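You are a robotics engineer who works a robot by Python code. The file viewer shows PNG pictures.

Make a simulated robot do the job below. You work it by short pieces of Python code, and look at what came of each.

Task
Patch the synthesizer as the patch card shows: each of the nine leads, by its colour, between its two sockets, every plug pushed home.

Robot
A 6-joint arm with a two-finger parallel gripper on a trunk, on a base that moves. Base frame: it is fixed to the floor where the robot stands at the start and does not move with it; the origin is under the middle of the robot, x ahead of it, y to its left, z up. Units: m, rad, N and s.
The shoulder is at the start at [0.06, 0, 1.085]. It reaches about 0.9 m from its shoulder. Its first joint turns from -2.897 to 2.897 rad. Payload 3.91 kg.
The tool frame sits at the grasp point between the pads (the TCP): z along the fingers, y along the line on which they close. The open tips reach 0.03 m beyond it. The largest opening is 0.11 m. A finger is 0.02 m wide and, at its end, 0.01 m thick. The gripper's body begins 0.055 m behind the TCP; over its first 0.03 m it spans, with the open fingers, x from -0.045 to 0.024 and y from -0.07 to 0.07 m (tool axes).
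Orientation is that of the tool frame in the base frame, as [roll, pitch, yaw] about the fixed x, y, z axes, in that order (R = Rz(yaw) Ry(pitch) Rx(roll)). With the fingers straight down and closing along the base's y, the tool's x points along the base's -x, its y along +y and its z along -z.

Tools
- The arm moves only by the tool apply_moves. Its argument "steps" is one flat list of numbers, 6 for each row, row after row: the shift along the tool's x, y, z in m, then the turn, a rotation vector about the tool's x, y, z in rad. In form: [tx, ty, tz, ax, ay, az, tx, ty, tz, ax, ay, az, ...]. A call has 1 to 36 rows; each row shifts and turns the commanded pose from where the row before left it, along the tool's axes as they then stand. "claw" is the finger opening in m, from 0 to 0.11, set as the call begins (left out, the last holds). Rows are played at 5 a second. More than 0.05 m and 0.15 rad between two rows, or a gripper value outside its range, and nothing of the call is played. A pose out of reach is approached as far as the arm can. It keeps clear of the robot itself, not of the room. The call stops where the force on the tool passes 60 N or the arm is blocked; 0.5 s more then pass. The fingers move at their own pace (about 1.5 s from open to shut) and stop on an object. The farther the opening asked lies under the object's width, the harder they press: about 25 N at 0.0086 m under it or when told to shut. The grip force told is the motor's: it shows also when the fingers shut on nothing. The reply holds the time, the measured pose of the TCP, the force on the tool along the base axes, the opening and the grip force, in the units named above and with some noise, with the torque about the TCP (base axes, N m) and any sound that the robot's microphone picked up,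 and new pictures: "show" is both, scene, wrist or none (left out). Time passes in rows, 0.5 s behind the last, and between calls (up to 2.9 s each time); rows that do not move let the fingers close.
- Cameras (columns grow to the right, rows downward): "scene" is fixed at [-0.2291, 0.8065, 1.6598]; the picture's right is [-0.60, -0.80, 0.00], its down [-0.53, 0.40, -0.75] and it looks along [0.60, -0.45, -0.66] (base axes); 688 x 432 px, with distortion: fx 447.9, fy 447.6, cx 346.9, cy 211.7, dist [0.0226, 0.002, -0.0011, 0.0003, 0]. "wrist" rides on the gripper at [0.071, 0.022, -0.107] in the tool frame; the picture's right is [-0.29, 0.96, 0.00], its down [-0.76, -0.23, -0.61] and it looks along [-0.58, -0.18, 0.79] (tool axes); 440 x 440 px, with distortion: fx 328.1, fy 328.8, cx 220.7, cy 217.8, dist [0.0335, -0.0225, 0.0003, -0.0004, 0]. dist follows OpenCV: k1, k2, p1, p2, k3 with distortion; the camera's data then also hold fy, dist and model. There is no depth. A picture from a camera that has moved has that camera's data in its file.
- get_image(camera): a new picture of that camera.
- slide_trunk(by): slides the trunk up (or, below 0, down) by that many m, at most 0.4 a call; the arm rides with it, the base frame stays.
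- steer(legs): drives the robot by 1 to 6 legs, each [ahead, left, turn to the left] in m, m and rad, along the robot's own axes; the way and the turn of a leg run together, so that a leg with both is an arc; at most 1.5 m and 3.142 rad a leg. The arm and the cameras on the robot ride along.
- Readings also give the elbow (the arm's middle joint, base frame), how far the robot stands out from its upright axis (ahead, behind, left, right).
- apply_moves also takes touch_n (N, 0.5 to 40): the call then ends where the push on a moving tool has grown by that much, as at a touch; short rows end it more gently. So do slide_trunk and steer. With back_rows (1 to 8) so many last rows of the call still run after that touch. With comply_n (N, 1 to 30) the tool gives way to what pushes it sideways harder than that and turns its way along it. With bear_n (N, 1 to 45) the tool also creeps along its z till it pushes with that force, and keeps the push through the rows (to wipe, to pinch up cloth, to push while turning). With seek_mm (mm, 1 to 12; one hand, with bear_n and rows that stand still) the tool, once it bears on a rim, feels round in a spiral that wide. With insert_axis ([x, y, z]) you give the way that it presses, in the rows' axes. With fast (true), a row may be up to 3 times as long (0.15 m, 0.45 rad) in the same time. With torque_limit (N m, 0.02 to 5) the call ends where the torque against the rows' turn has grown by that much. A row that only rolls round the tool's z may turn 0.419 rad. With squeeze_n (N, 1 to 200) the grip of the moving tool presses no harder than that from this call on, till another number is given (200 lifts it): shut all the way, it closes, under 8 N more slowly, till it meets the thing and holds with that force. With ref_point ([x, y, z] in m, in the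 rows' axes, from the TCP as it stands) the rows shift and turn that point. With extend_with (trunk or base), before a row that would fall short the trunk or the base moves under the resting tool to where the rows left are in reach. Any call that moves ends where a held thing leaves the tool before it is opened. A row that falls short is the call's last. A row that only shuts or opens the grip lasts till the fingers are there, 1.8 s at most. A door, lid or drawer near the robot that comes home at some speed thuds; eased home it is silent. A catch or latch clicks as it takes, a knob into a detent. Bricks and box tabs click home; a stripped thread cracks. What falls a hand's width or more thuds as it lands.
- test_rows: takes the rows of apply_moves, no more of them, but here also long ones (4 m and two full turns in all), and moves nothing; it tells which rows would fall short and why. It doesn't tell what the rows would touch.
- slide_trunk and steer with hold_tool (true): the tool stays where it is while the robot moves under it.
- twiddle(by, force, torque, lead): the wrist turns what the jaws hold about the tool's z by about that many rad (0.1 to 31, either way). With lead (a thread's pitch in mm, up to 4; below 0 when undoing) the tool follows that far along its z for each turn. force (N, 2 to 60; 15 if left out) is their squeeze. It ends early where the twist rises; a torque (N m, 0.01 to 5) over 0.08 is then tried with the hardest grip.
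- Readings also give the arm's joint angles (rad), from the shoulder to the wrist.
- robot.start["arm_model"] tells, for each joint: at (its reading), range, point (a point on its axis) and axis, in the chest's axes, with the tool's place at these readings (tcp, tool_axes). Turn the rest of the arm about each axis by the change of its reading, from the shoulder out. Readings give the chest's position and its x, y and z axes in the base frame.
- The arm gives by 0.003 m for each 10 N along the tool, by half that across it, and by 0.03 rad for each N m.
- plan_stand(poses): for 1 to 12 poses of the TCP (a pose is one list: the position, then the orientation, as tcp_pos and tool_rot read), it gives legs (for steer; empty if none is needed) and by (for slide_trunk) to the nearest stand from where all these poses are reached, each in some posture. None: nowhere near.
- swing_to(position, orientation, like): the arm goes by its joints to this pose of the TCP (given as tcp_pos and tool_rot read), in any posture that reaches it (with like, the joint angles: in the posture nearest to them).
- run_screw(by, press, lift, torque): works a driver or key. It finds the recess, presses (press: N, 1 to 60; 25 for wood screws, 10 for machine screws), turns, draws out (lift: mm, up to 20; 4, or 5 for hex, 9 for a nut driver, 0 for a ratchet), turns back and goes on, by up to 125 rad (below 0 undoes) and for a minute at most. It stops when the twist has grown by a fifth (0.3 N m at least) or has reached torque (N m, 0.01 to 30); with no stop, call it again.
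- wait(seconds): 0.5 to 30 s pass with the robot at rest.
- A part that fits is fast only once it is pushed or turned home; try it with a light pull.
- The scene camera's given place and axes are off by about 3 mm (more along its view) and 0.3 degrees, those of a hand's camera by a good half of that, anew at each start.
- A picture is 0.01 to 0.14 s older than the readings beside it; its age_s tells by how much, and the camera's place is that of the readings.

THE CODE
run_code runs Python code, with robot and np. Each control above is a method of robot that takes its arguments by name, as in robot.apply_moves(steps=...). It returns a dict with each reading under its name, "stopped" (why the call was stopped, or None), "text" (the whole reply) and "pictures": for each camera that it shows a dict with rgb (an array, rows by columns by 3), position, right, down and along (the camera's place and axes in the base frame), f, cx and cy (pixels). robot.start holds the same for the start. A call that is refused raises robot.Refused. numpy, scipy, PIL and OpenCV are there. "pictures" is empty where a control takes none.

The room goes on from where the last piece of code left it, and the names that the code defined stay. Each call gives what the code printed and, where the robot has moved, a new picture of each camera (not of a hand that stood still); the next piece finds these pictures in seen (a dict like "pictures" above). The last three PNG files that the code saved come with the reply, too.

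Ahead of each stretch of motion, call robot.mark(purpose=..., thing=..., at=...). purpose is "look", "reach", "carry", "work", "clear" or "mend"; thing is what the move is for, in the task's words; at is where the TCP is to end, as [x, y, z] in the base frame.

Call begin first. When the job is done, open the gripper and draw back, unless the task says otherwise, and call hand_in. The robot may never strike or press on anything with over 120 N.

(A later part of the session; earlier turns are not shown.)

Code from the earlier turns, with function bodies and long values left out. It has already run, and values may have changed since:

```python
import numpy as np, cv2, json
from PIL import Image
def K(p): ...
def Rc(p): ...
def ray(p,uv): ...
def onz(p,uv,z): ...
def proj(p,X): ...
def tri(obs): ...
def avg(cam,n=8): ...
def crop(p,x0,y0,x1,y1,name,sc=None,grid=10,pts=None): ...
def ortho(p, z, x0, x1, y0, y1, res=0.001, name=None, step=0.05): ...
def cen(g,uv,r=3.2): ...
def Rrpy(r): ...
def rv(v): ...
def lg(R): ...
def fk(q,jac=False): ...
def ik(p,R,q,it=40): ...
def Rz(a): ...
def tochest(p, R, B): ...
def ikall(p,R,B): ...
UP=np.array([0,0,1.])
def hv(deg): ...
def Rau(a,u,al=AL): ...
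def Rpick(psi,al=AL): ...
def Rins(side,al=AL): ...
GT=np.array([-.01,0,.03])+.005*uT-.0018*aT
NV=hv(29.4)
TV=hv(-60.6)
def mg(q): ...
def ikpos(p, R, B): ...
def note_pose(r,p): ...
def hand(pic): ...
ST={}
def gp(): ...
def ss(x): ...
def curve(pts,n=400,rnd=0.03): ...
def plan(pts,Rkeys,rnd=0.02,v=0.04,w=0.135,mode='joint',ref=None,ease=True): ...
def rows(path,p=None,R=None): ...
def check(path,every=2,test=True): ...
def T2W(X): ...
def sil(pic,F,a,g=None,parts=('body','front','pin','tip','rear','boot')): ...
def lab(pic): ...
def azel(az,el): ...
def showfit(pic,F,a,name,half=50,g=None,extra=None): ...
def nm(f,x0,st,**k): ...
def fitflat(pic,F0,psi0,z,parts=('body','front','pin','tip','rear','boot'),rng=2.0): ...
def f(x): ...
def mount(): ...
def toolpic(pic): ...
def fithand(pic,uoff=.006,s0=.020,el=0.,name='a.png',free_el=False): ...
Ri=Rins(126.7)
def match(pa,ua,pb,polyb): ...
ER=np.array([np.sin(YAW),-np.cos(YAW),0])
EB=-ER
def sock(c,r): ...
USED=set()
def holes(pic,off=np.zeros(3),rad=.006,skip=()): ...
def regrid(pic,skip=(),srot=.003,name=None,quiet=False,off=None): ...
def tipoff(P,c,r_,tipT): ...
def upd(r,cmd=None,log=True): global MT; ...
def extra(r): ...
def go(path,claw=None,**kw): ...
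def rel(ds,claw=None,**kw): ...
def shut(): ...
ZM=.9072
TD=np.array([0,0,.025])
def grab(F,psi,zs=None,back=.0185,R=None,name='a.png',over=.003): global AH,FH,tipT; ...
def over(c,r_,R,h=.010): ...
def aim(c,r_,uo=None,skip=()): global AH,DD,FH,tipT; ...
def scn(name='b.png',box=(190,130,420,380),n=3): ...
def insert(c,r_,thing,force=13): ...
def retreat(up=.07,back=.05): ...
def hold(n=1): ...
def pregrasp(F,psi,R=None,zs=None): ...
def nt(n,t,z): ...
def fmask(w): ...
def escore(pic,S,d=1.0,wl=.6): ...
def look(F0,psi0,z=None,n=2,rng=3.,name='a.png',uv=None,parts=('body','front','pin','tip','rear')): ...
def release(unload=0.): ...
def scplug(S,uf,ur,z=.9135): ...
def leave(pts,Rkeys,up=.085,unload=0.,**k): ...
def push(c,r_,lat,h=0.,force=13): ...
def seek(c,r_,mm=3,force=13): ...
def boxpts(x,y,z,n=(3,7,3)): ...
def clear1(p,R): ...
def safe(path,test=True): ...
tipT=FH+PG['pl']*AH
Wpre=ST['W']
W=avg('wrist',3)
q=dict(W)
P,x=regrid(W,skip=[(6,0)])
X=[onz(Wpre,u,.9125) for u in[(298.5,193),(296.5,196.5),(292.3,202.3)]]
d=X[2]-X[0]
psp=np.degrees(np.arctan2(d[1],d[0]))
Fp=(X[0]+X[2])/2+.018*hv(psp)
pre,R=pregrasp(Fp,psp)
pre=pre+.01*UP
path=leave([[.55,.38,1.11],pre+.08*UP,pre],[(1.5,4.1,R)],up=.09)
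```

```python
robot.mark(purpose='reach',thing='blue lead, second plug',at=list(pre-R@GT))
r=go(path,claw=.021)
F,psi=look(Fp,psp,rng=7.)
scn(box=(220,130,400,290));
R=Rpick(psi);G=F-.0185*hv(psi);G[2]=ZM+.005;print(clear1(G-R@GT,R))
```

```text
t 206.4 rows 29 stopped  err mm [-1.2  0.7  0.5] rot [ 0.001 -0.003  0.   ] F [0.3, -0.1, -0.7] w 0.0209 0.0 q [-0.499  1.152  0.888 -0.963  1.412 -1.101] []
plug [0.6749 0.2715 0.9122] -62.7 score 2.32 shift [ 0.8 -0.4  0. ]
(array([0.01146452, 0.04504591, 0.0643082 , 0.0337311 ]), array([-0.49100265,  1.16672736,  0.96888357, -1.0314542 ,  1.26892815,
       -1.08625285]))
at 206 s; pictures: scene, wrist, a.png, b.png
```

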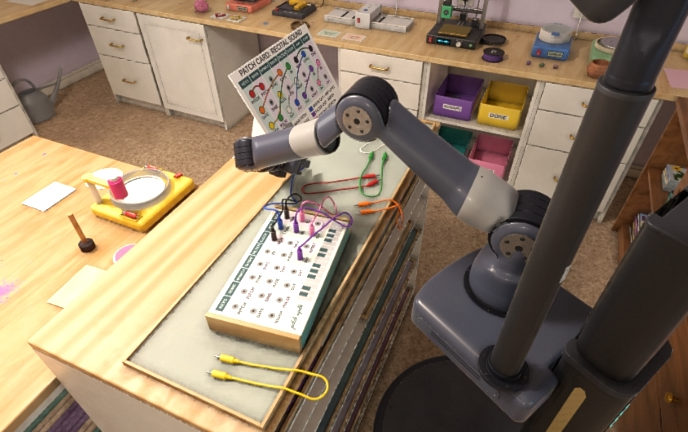

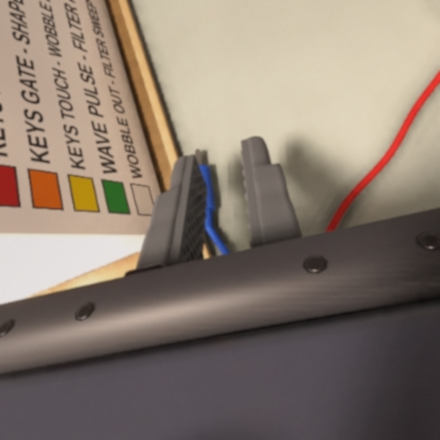

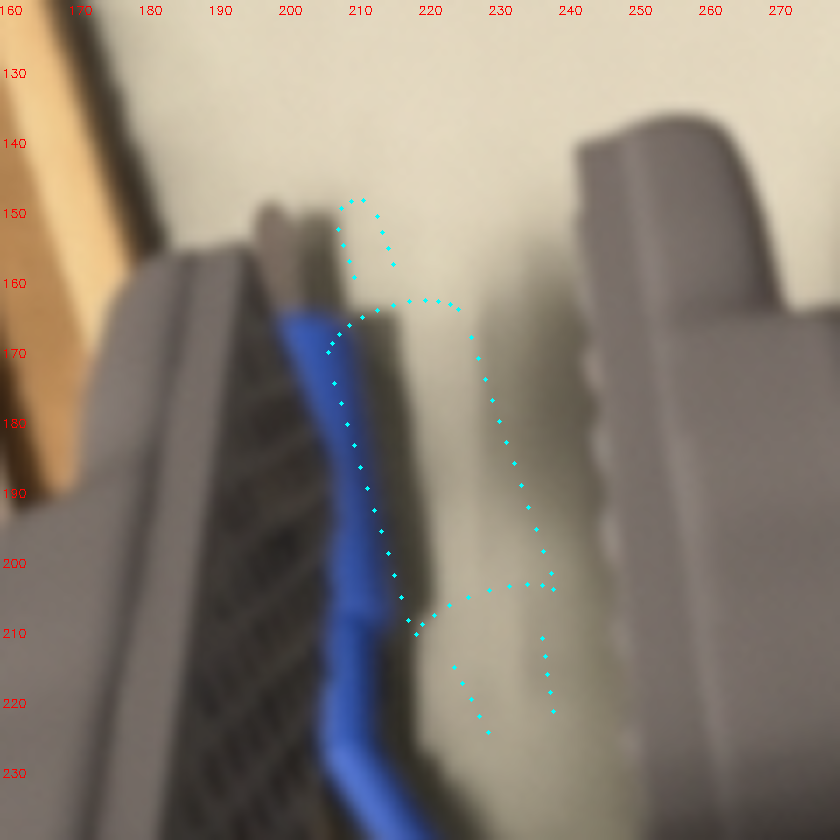

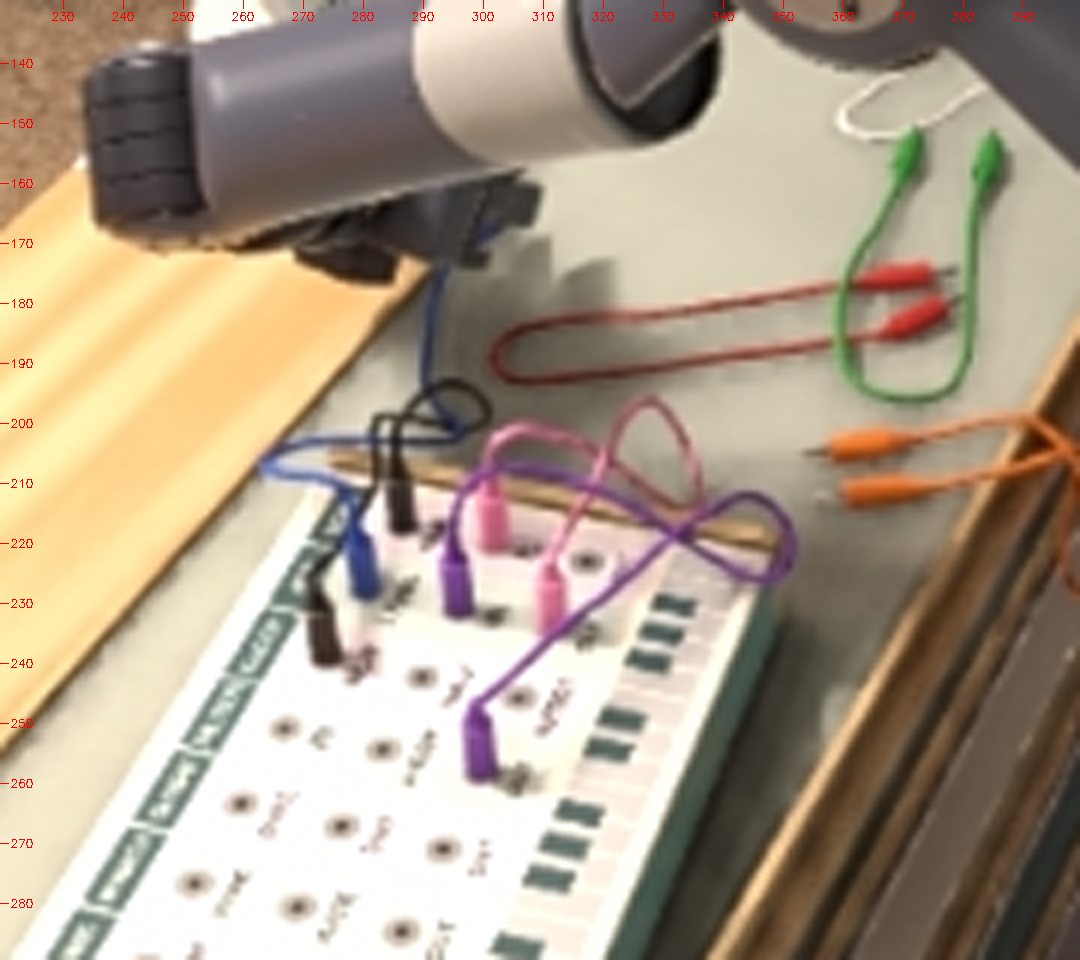

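```python
F,psi=look(None,-73,uv=(199.5,170),rng=2.,n=4)
W=ST['W'];a=hv(psi);b=np.cross(UP,a)
for u in[(183,155),(175,133),(167,112),(201,235),(208,255)]:
    X=onz(W,u,ZM);print(u,'along,left',np.round([(X-F)@a,(X-F)@b],4))
R=Rpick(psi);G=F-.0185*hv(psi);G[2]=ZM+.005;print(clear1(G-R@GT,R))
R=Rpick(-66);print(clear1(G-R@GT,R))
```

```text
plug [0.6845 0.2728 0.9122] -72.1 score 3.49 shift [ 0.8 -0.4  0. ]
(183, 155) along,left [0.0142 0.0101]
(175, 133) along,left [0.0312 0.0139]
(167, 112) along,left [0.0483 0.018 ]
(201, 235) along,left [-0.0391  0.0043]
(208, 255) along,left [-0.0513  0.0016]
(array([0.01146452, 0.06087465, 0.08234883, 0.01780356]), array([-0.48071268,  1.28028859,  0.72107448, -0.94978959,  1.45544725,
       -1.12490561]))
(array([0.01146452, 0.05551617, 0.07846037, 0.02482175]), array([-0.48437165,  1.22414473,  0.84296602, -0.99637865,  1.34208174,
       -1.12262916]))
at 206 s; pictures: a.png
```

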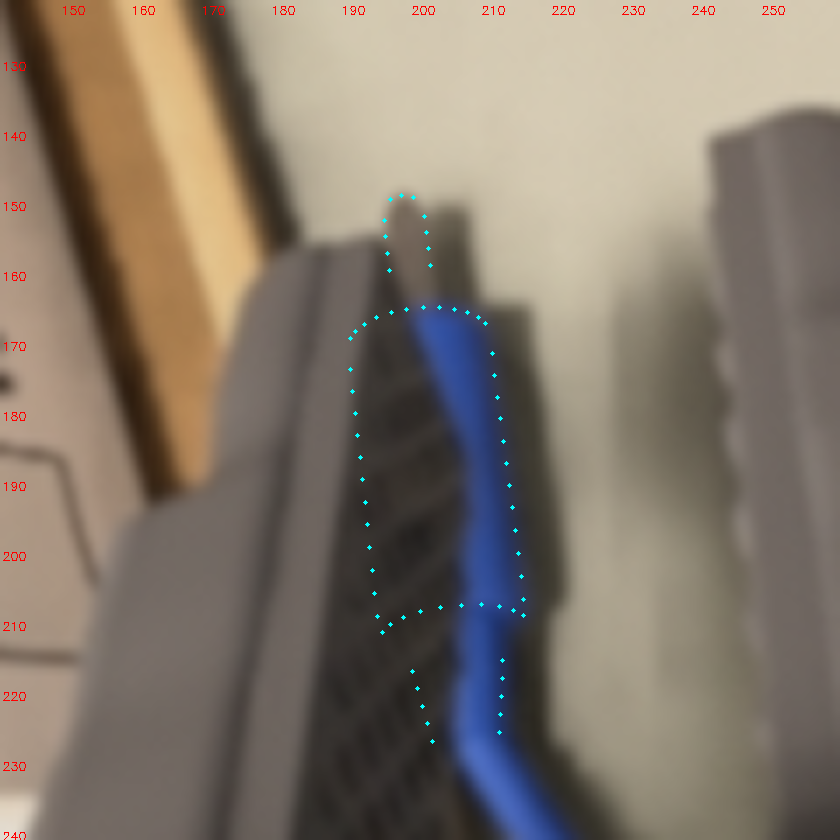

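```python
R=Rpick(-66);G=F-.016*hv(psi);G[2]=ZM+.005+.008
robot.mark(purpose='work',thing='blue lead, second plug: sweep it off the rim',at=[float(x) for x in G-.028*NV-R@GT])
path=plan([G+.012*UP,G],[(0,1,R,'slerp')],v=.01,rnd=.003)
for f,dz in((.006,0),(.014,0),(.021,-.002),(.028,-.003),(.0255,-.002)): path.append((G-f*NV+dz*UP-R@GT,R))
safe(path,False)
r=go(path,claw=.021)
F,psi=look(F-.022*NV,-66,rng=4.)
```

```text
rows 10 clear table,synth,plugs,card mm [16. 52. 66. 22.] at [8 8 8 4] | min elbow 0.85 min j6 1.3 max j6 1.41 max|j5| 1.02 max|j7| 1.15 step 0.04
t 208.9 rows 10 stopped  err mm [ 1.6 -0.7 -1.6] rot [ 0.004 -0.002 -0.   ] F [0.9, 0.0, 0.1] w 0.0209 0.1 q [-0.473  1.147  0.99  -1.014  1.293 -1.063] []
plug [0.6667 0.2636 0.9122] -54.3 score 1.9 shift [-1.  -0.3  0. ]
at 209 s; pictures: scene, wrist, a.png
```

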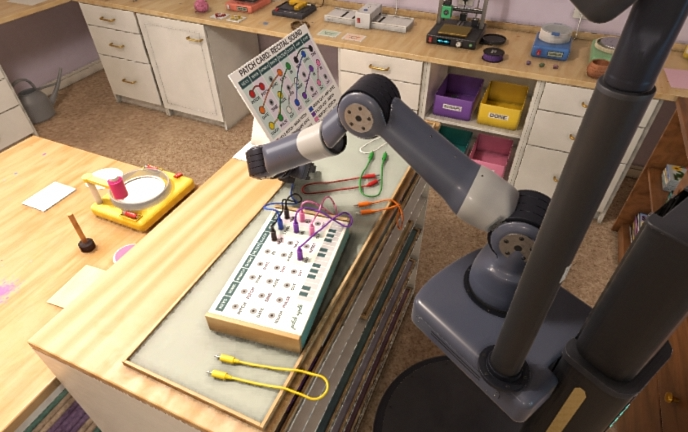

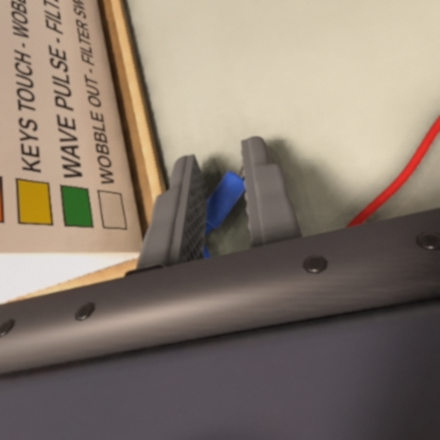

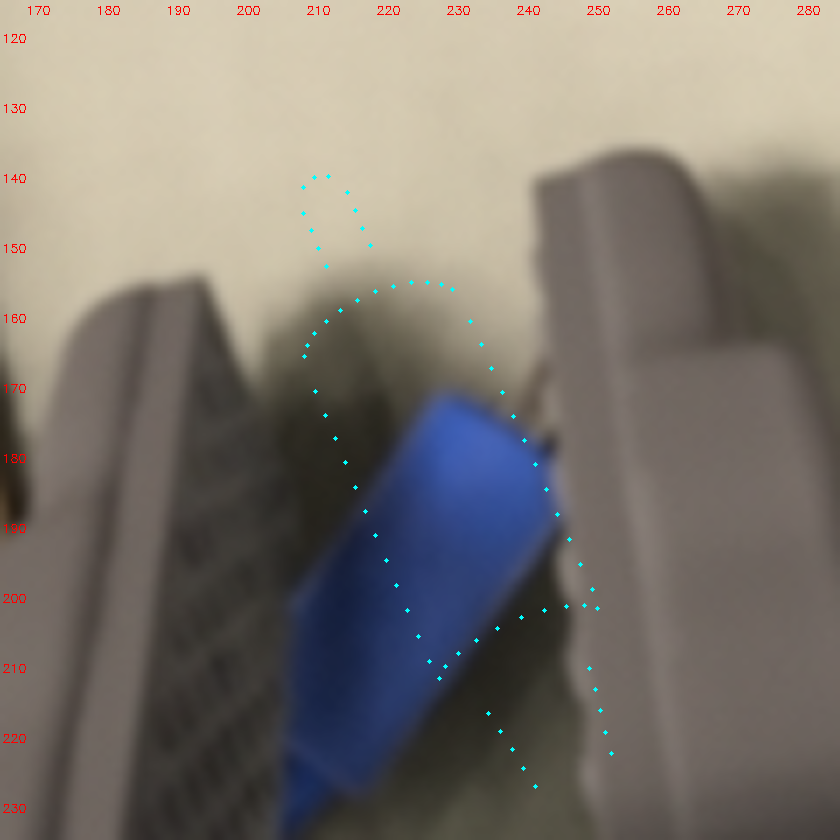

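```python
F,psi=look(None,-112,uv=(235,182),rng=3.,n=4)
print('F n,t',F@NV,F@TV,'rear n,t',(F-.026*hv(psi))@NV,(F-.026*hv(psi))@TV,'gp n,t',gp()@NV,gp()@TV,gp()[2])
W=ST['W']
for u in[(160,180),(150,150),(135,100),(122,55)]:
    X=onz(W,u,ZM);print(u,'rim n',(X@NV).round(4),(X@TV).round(3))
Image.fromarray(cv2.resize(W['rgb'][60:280,110:330],None,fx=5,fy=5,interpolation=cv2.INTER_CUBIC)).save('b.png')
```

```text
plug [0.656  0.2707 0.9122] -112.3 score 3.55 shift [-1.  -0.3  0. ]
F n,t 0.7033336529454376 0.08597519973433201 rear n,t 0.7237351641247217 0.06985755903845017 gp n,t 0.7088250906960137 0.08390639801918132 0.9176237419431884
(160, 180) rim n 0.7438 0.103
(150, 150) rim n 0.7456 0.122
(135, 100) rim n 0.7479 0.158
(122, 55) rim n 0.7499 0.194
at 209 s; pictures: a.png, b.png
```

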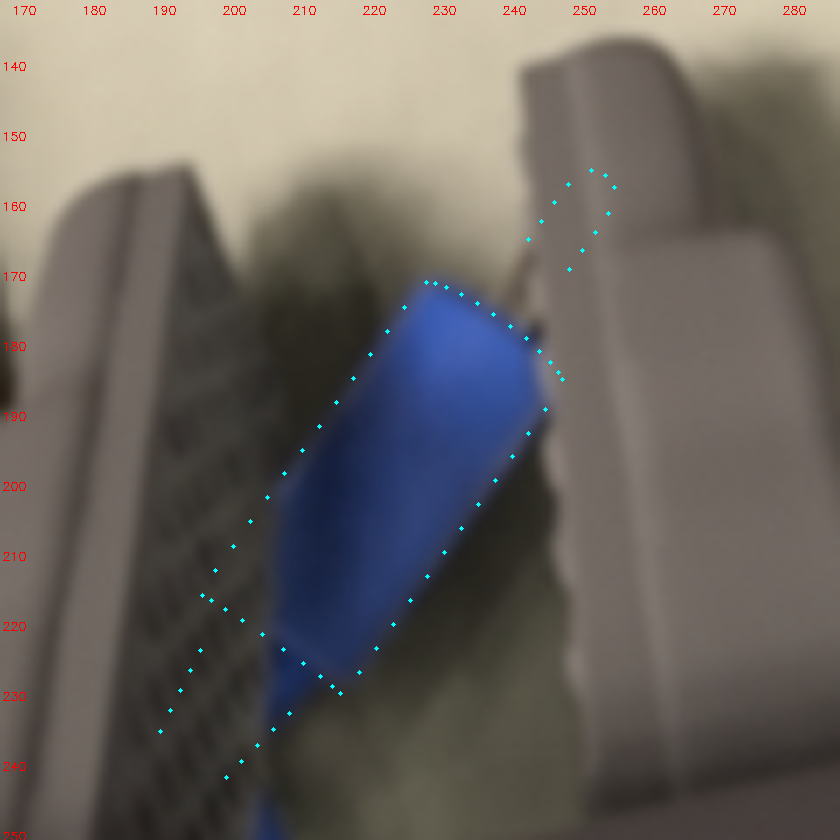

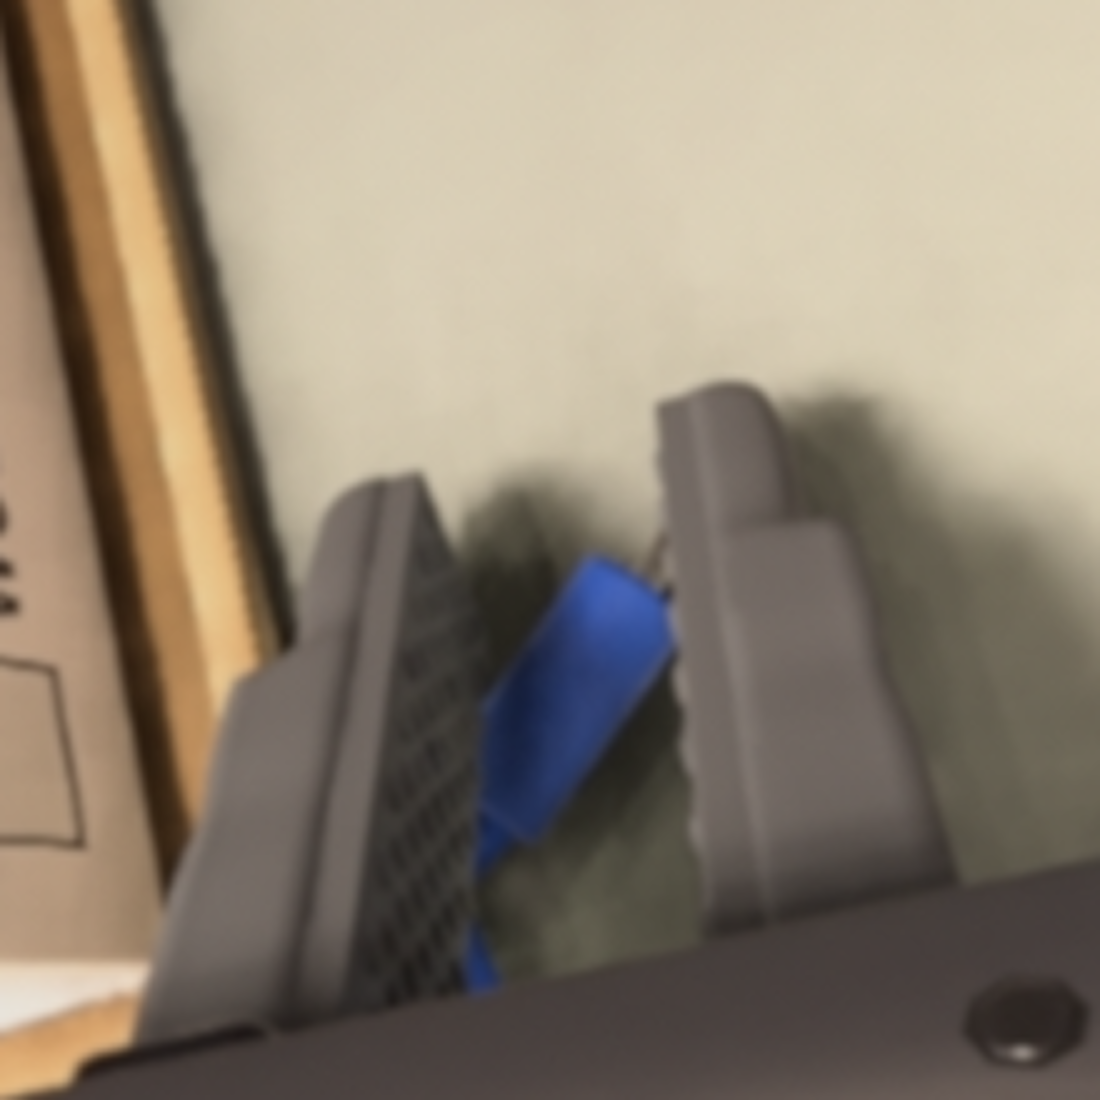

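```python
A80=np.radians(82);Rt=Rpick(psi,A80)
Gt=F-.009*hv(psi);Gt[2]=ZM+.0085
g0=ST['p']+ST['R']@TD
path=plan([g0+.016*UP-.004*NV,Gt+.02*UP-.004*NV,Gt+.014*UP,Gt],[(.6,2.6,Rt,'slerp')],ref=TD,v=.01,rnd=.003)
safe(path)
```

```text
rows 13 clear table,synth,plugs,card mm [21. 56. 71. 18.] at [0 0 0 5] | min elbow 0.76 min j6 1.3 max j6 1.39 max|j5| 1.01 max|j7| 1.08 step 0.1
every row is in reach
at 209 s; pictures: scene, wrist
```

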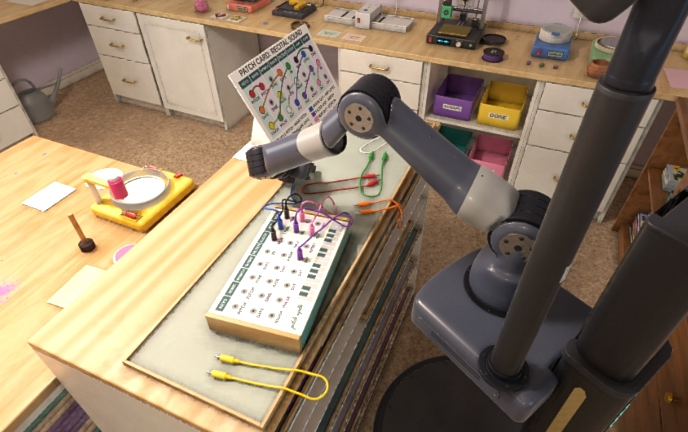

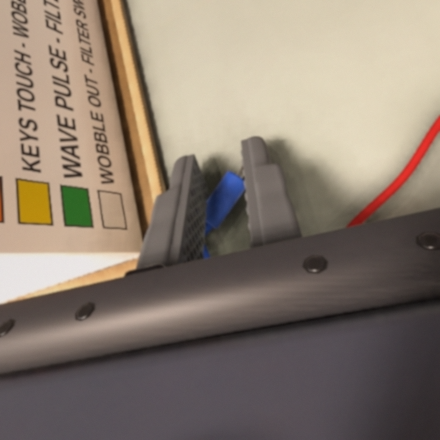

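```python
path=plan([g0+.016*UP-.004*NV,Gt+.024*UP-.008*NV,Gt+.016*UP,Gt],[(.6,1.9,Rpick(-80,np.radians(72)),'slerp'),(1.9,3,Rt,'slerp')],ref=TD,v=.01,rnd=.003)
safe(path,False)
robot.mark(purpose='reach',thing='blue lead, second plug',at=list(Gt-Rt@TD))
r=go(path,claw=.024)
Wa=avg('wrist',2);crop(Wa,150,90,310,250,'a.png',sc=6)
```

```text
rows 14 clear table,synth,plugs,card mm [22. 56. 71. 24.] at [ 0  0  0 13] | min elbow 0.76 min j6 1.27 max j6 1.37 max|j5| 1.01 max|j7| 1.36 step 0.13
t 212.3 rows 14 stopped  err mm [ 0.2 -0.7 -0.3] rot [ 0.007 -0.001  0.002] F [0.0, 1.0, -1.1] w 0.0236 0.1 q [-0.213  1.108  0.766 -0.112  1.344 -0.944] []
at 212 s; pictures: scene, wrist, a.png
```

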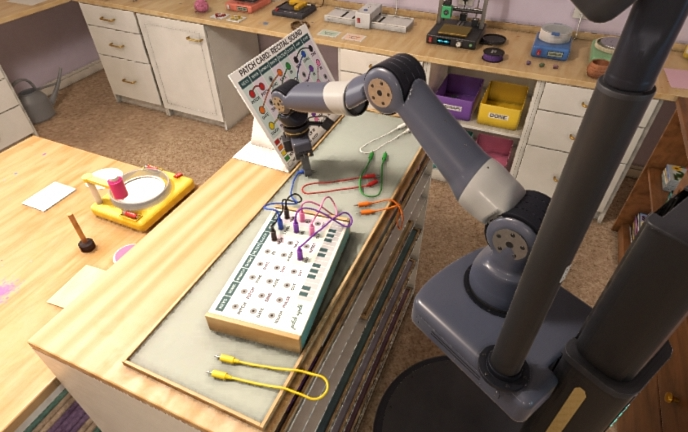

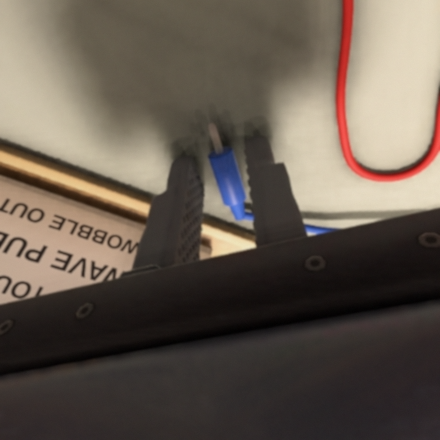

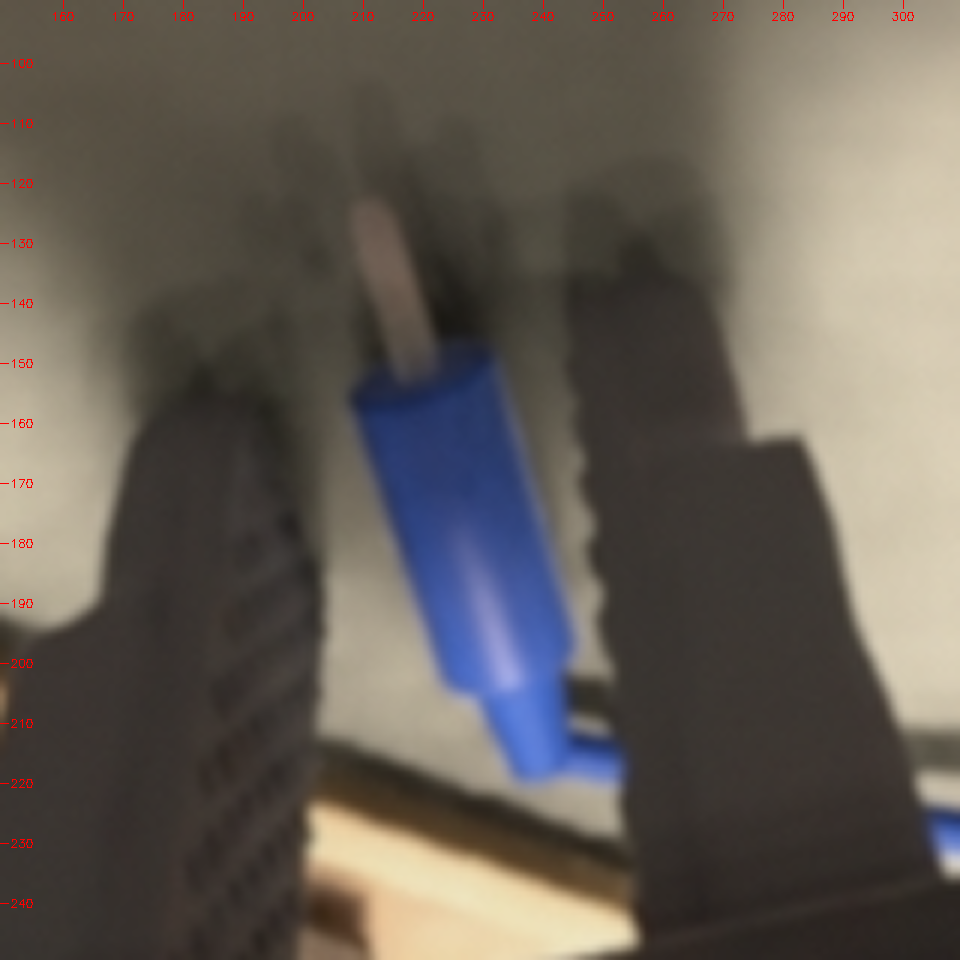

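```python
shut()
g=ST['p']+ST['R']@TD;g2=nt(.688,.098,g[2]);ps2=-56
robot.mark(purpose='work',thing='blue lead, second plug: turn it on the mat for a tilted grip',at=list(g2+.025*UP))
r=go(plan([(g+g2)/2+.003*UP,g2],[(0,2,Rpick(ps2,A80),'slerp')],ref=TD,rnd=.003))
a=hv(ps2);Fg=ST['p']+ST['R']@TD+.008*a;G=Fg-.019*a;G[2]=ZM+.005;R=Rpick(ps2)
robot.mark(purpose='reach',thing='blue lead, second plug',at=list(G-R@GT))
path=hold()+plan([G+.008*UP],[(0,1,R,'slerp')]);safe(path,False)
r=go(path,claw=.023)
F,psi=look(Fg,ps2,rng=5.)
```

```text
t 213.6 rows 1 stopped  err mm [ 0.5 -0.5  0. ] rot [ 0.005 -0.001  0.001] F [0.9, -1.3, 2.7] w 0.0106 25.0 q [-0.213  1.11   0.763 -0.113  1.347 -0.942] []
t 215.7 rows 9 stopped  err mm [ 1.2 -0.1  1.2] rot [ 0.005  0.    -0.004] F [0.0, 0.4, 3.0] w 0.0106 25.3 q [-0.182  0.981  1.019 -0.14   1.087 -1.92 ] []
rows 9 clear table,synth,plugs,card mm [19. 50. 45. 46.] at [8 8 8 0] | min elbow 1.02 min j6 0.97 max j6 1.11 max|j5| 1.14 max|j7| 1.92 step 0.16
t 218.1 rows 9 stopped  err mm [-0.1 -0.1 -1.4] rot [ 0.001 -0.     0.002] F [-0.8, -0.3, 0.0] w 0.0227 0.0 q [-0.468  1.031  1.243 -1.143  1.101 -1.011] []
plug [0.6507 0.2426 0.9122] -72.2 score 3.67 shift [-0.3 -0.5  0. ]
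at 218 s; pictures: scene, wrist, a.png
```

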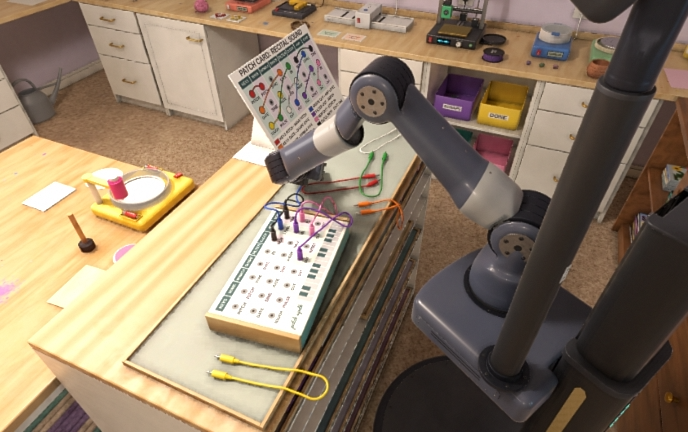

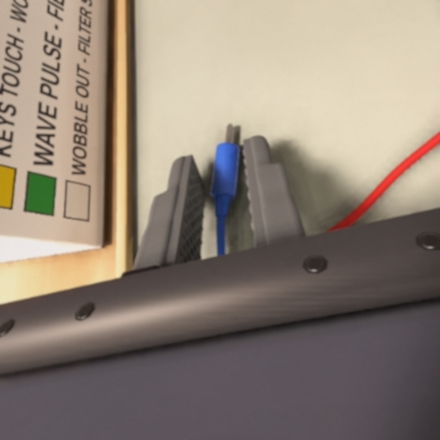

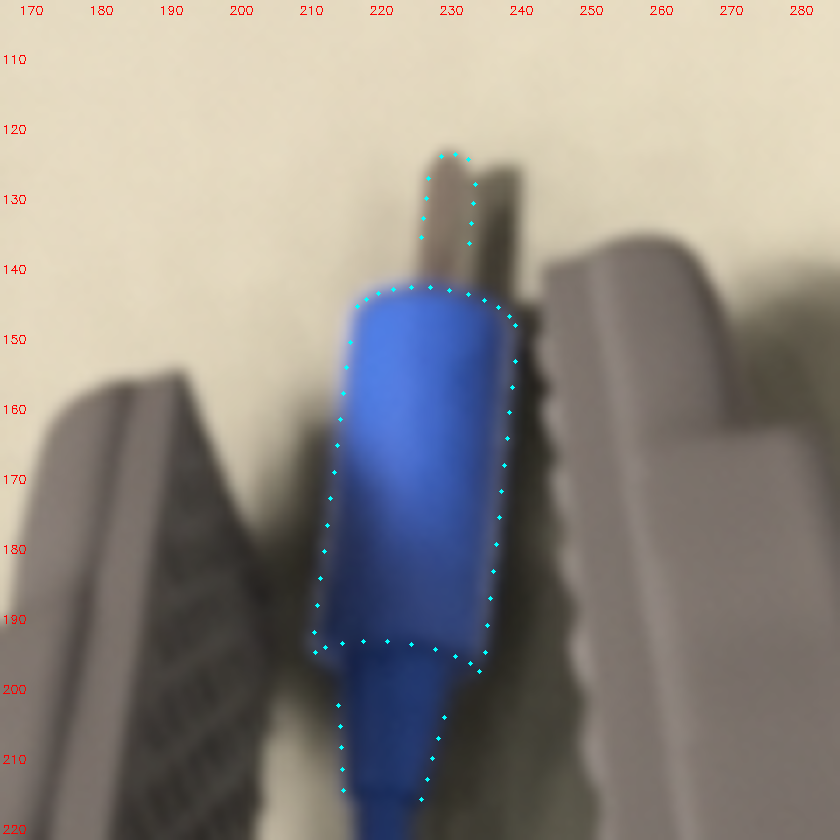

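```python
grab(F,psi,R=Rpick(-67),back=.019,name='c.png')
end=over(3,2,Ri);g=gp()
path=plan([g+.09*UP,sock(9.5,2.5)+.135*UP,sock(6.5,4.8)+.12*UP,sock(3.4,4.2)+.075*UP,end+.035*UP+.004*ER,end],[(.7,3.9,Ri)],rnd=.02)
safe(path)
```

```text
t 219.6 rows 8 stopped stopped in row 5: the force on the tool changed by as much a err mm [ 0.6 -0.1  5. ] rot [-0.002  0.002  0.   ] F [-0.5, -0.5, 0.0] w 0.0227 0.1 q [-0.464  1.121  1.065 -1.025  1.278 -1.021] []
grip z 0.913
t 220.4 rows 1 stopped  err mm [0.  0.3 0.7] rot [-0.002  0.004  0.001] F [0.0, -0.3, 0.7] w 0.0109 25.1 q [-0.464  1.122  1.061 -1.025  1.279 -1.025] []
in hand: s,y,yaw [17.26  0.97 -0.24] score 3.95 tip px [215.9 124.6]
rows 30 clear table,synth,plugs,card mm [31. 63. 69. 43.] at [0 0 0 0] | min elbow 1.07 min j6 1.3 max j6 1.45 max|j5| 1.02 max|j7| 2.34 step 0.16
every row is in reach
at 220 s; pictures: scene, wrist, c.png
```

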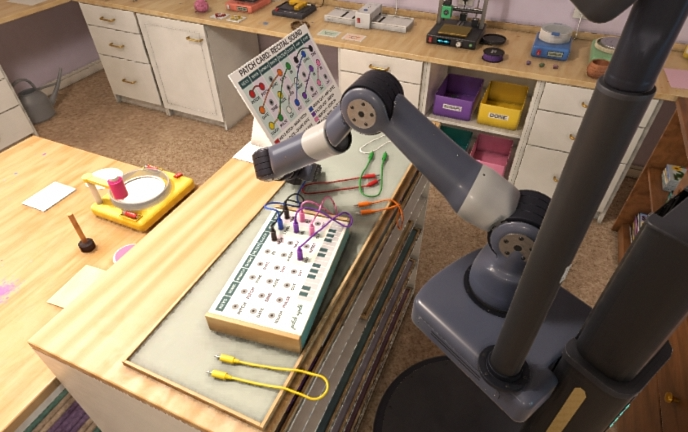

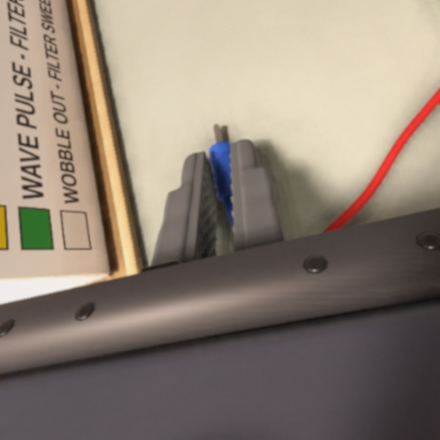

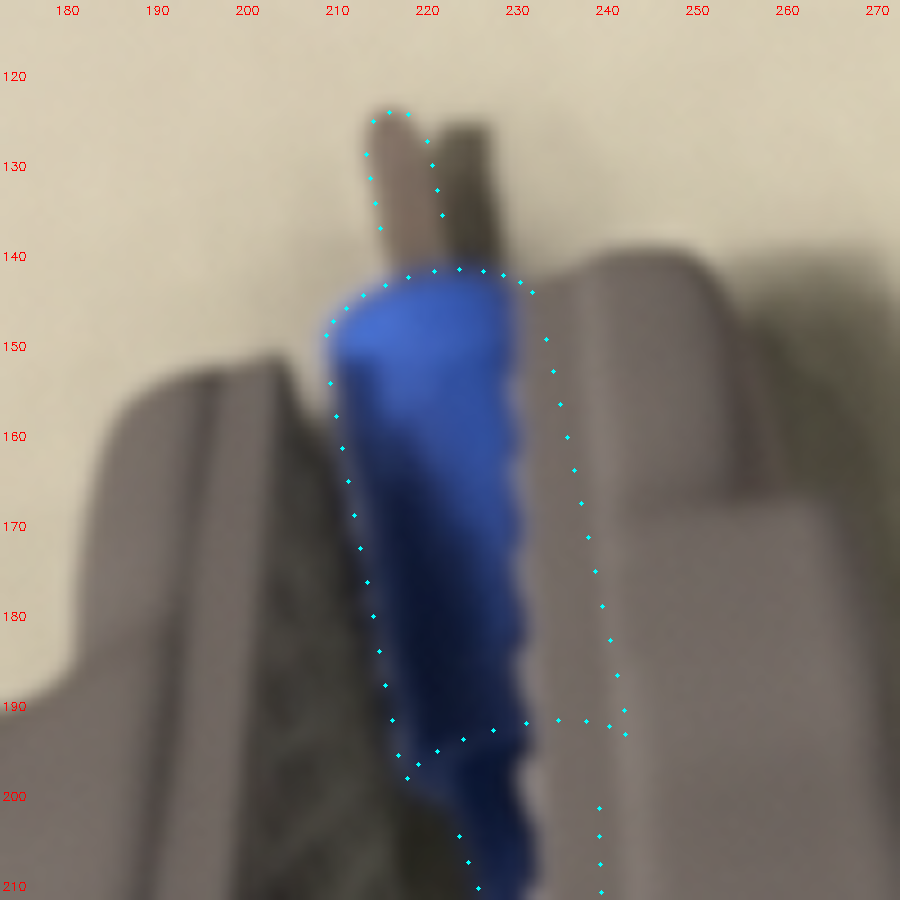

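```python
robot.mark(purpose='carry',thing='blue lead, second plug',at=list(end-Ri@GT))
r=go(path)
aim(3,2);scn(box=(220,150,400,330));
```

```text
t 227.6 rows 30 stopped  err mm [-0.2  0.7  0.5] rot [ 0.    -0.002 -0.001] F [0.6, -0.5, 0.2] w 0.0109 25.2 q [-1.178  0.728  1.372 -0.524  1.408  2.293] []
grid {(2, 1): 0.16, (2, 2): 0.04, (3, 0): 0.13, (3, 1): 0.08, (3, 2): 0.13, (4, 0): 0.06, (4, 1): 0.02, (5, 1): 0.11} shift mm [-0.55  0.04 -0.82] rot [-0.0028 -0.     -0.0012]
in hand: s,y,yaw [17.33  1.42 -1.36] score 3.71 tip px [215.6 124.6]
tip - socket (right,front,up) mm [-0.6 -0.1 10. ] axis [0.003 0.022]
at 228 s; pictures: scene, wrist, a.png, b.png
```

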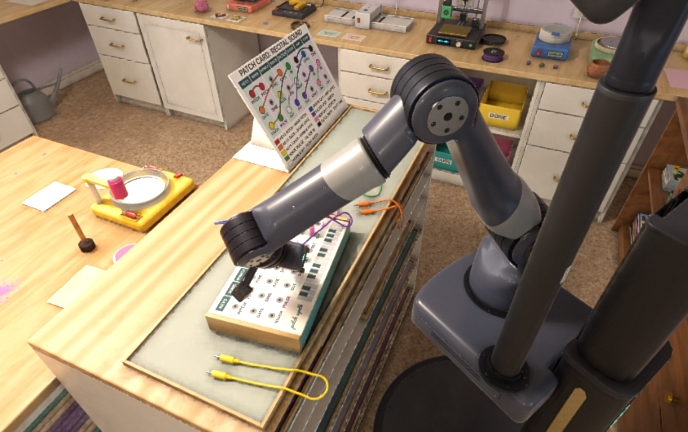

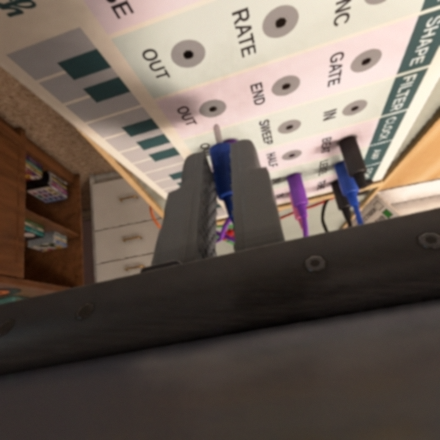

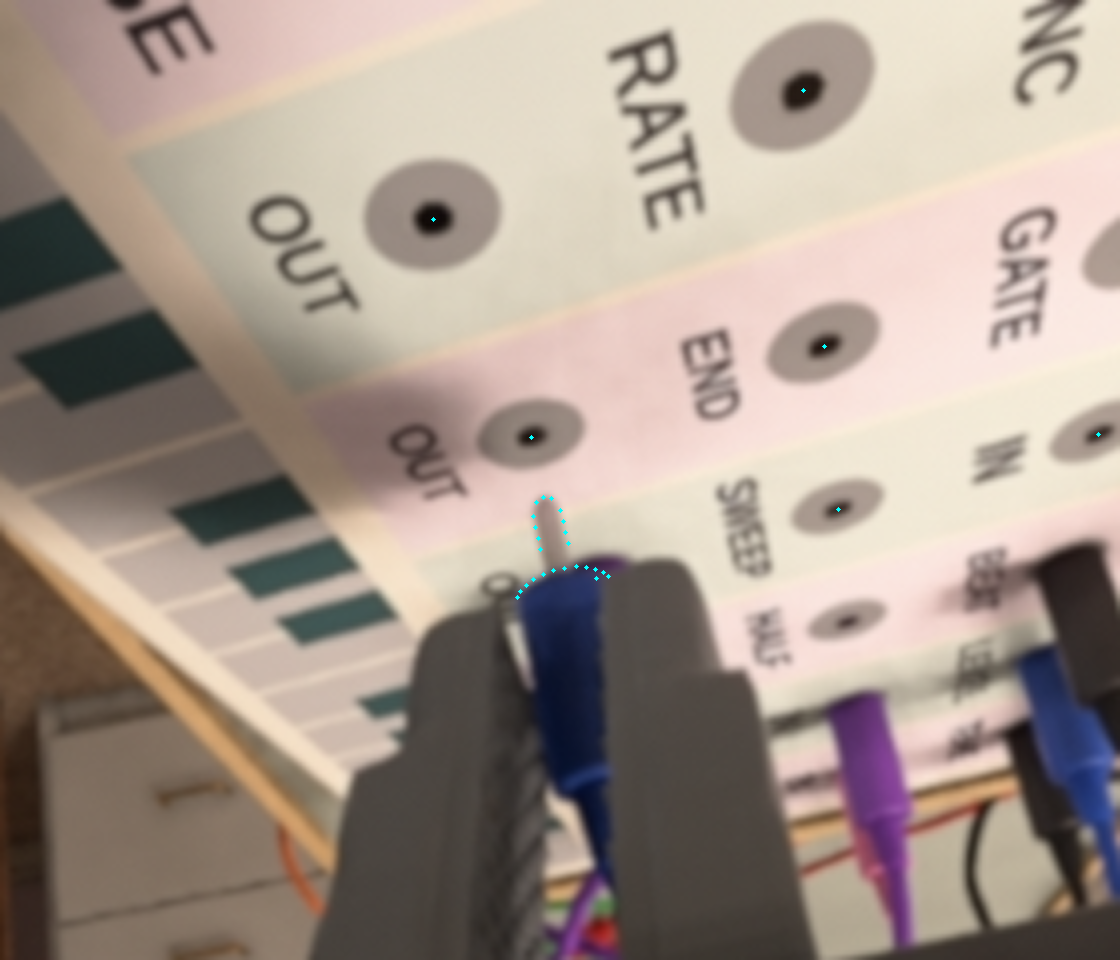

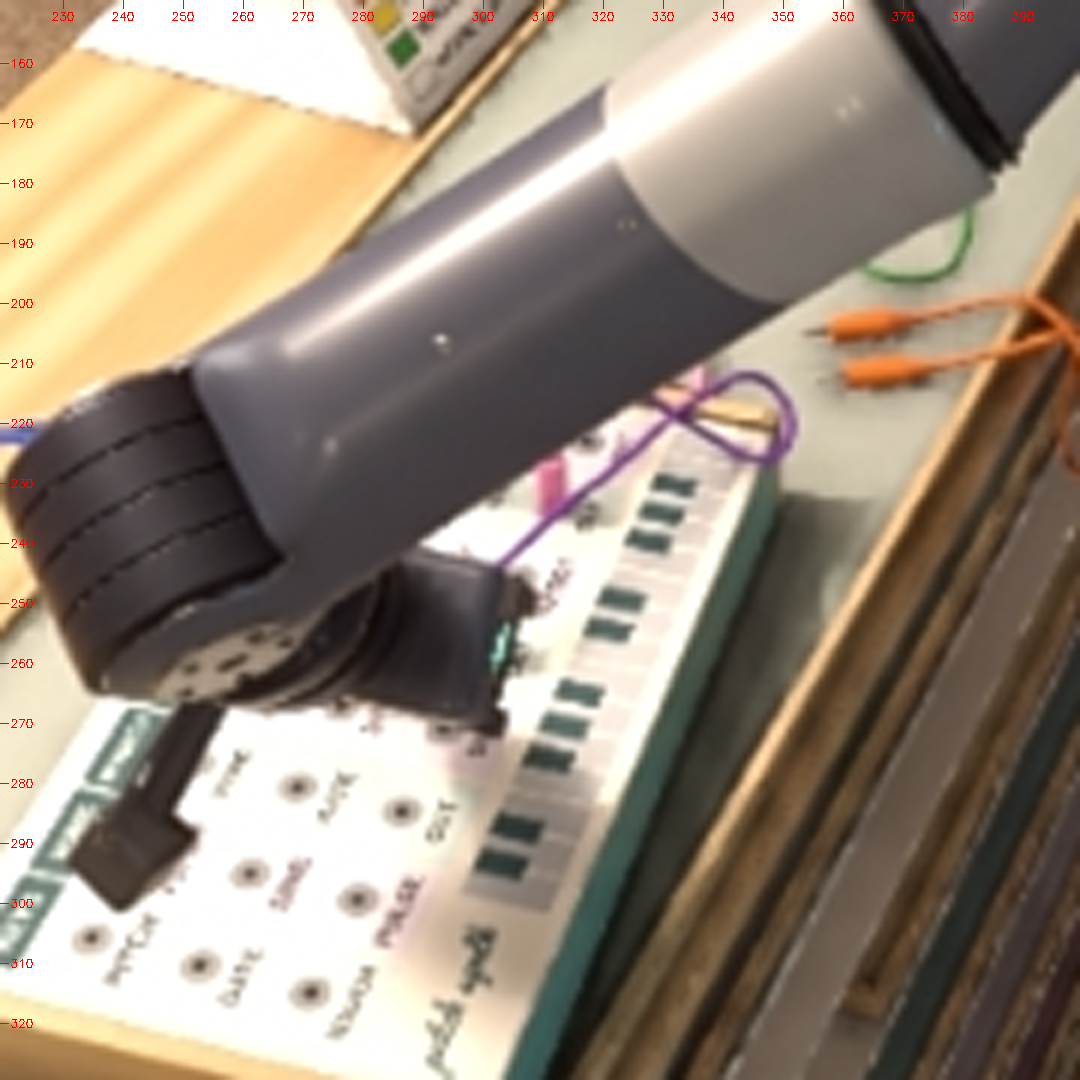

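```python
r=insert(3,2,'blue plug into SHAPE OUT')
```

```text
t 231.0 rows 16 stopped  err mm [-1.2  1.1  6.5] rot [-0.003 -0.01  -0.001] F [-1.9, -0.5, 11.5] w 0.0109 25.0 q [-1.18   0.77   1.389 -0.536  1.361  2.328] ['heard: snap']
grid {(1, 2): 0.07, (2, 0): 0.06, (2, 1): 0.07, (2, 2): 0.13, (3, 0): 0.01, (3, 1): 0.1, (4, 0): 0.08, (4, 1): 0.01, (5, 1): 0.06} shift mm [ 0.72 -0.58 -2.26] rot [-0.0017  0.0004 -0.0002]
tip - socket (right,front,up) mm [  0.06   0.19 -14.  ] axis [0.01  0.017]
SNAP (3, 2)
at 231 s; pictures: scene, wrist, a.png
```

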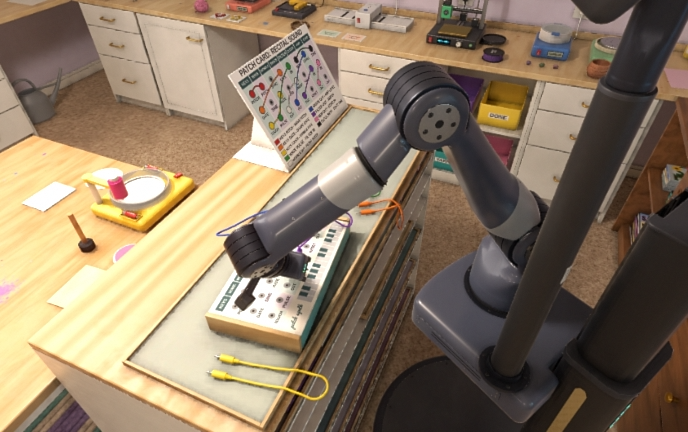

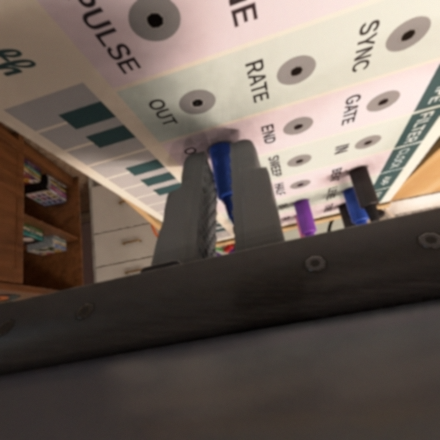

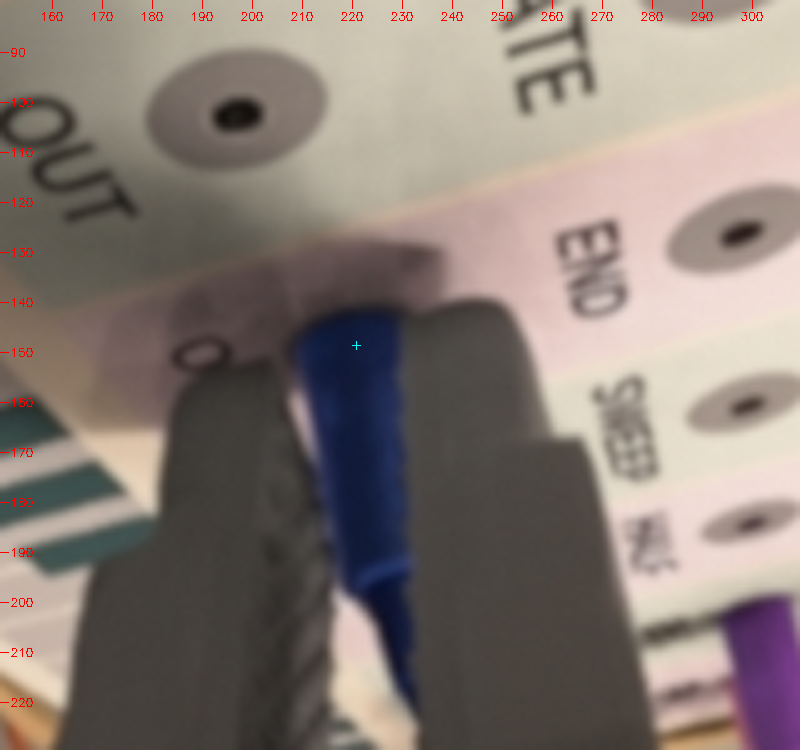

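```python
ST['p']=ST['p']-.35*np.array([-1.2,1.1,6.5])*1e-3
Rm_=Rpick(-68)
path=leave([[.45,.38,1.16],[.60,.13,1.06]],[(1.5,4,Rm_)],up=.12,unload=.0055);safe(path)
robot.mark(purpose='reach',thing='white lead, first plug',at=[.677,-.08,.935])
r=go(path,claw=.023)
S=scn(box=(195,170,375,350),n=5)
ortho(S,.955,.15,.62,.28,.78,.0005,'a.png');
```

```text
rows 30 clear table,synth,plugs,card mm [ 95.  54.  67. 174.] at [ 0  0  0 29] | min elbow 1.15 min j6 1.2 max j6 1.75 max|j5| 1.06 max|j7| 2.32 step 0.15
every row is in reach
t 238.0 rows 30 stopped  err mm [ 0.  -1.1 -3.1] rot [0.001 0.005 0.004] F [-0.4, 0.2, -0.5] w 0.0228 0.1 q [-0.262  0.686  1.395 -1.061  1.19  -1.204] []
at 238 s; pictures: scene, wrist, b.png, a.png
```

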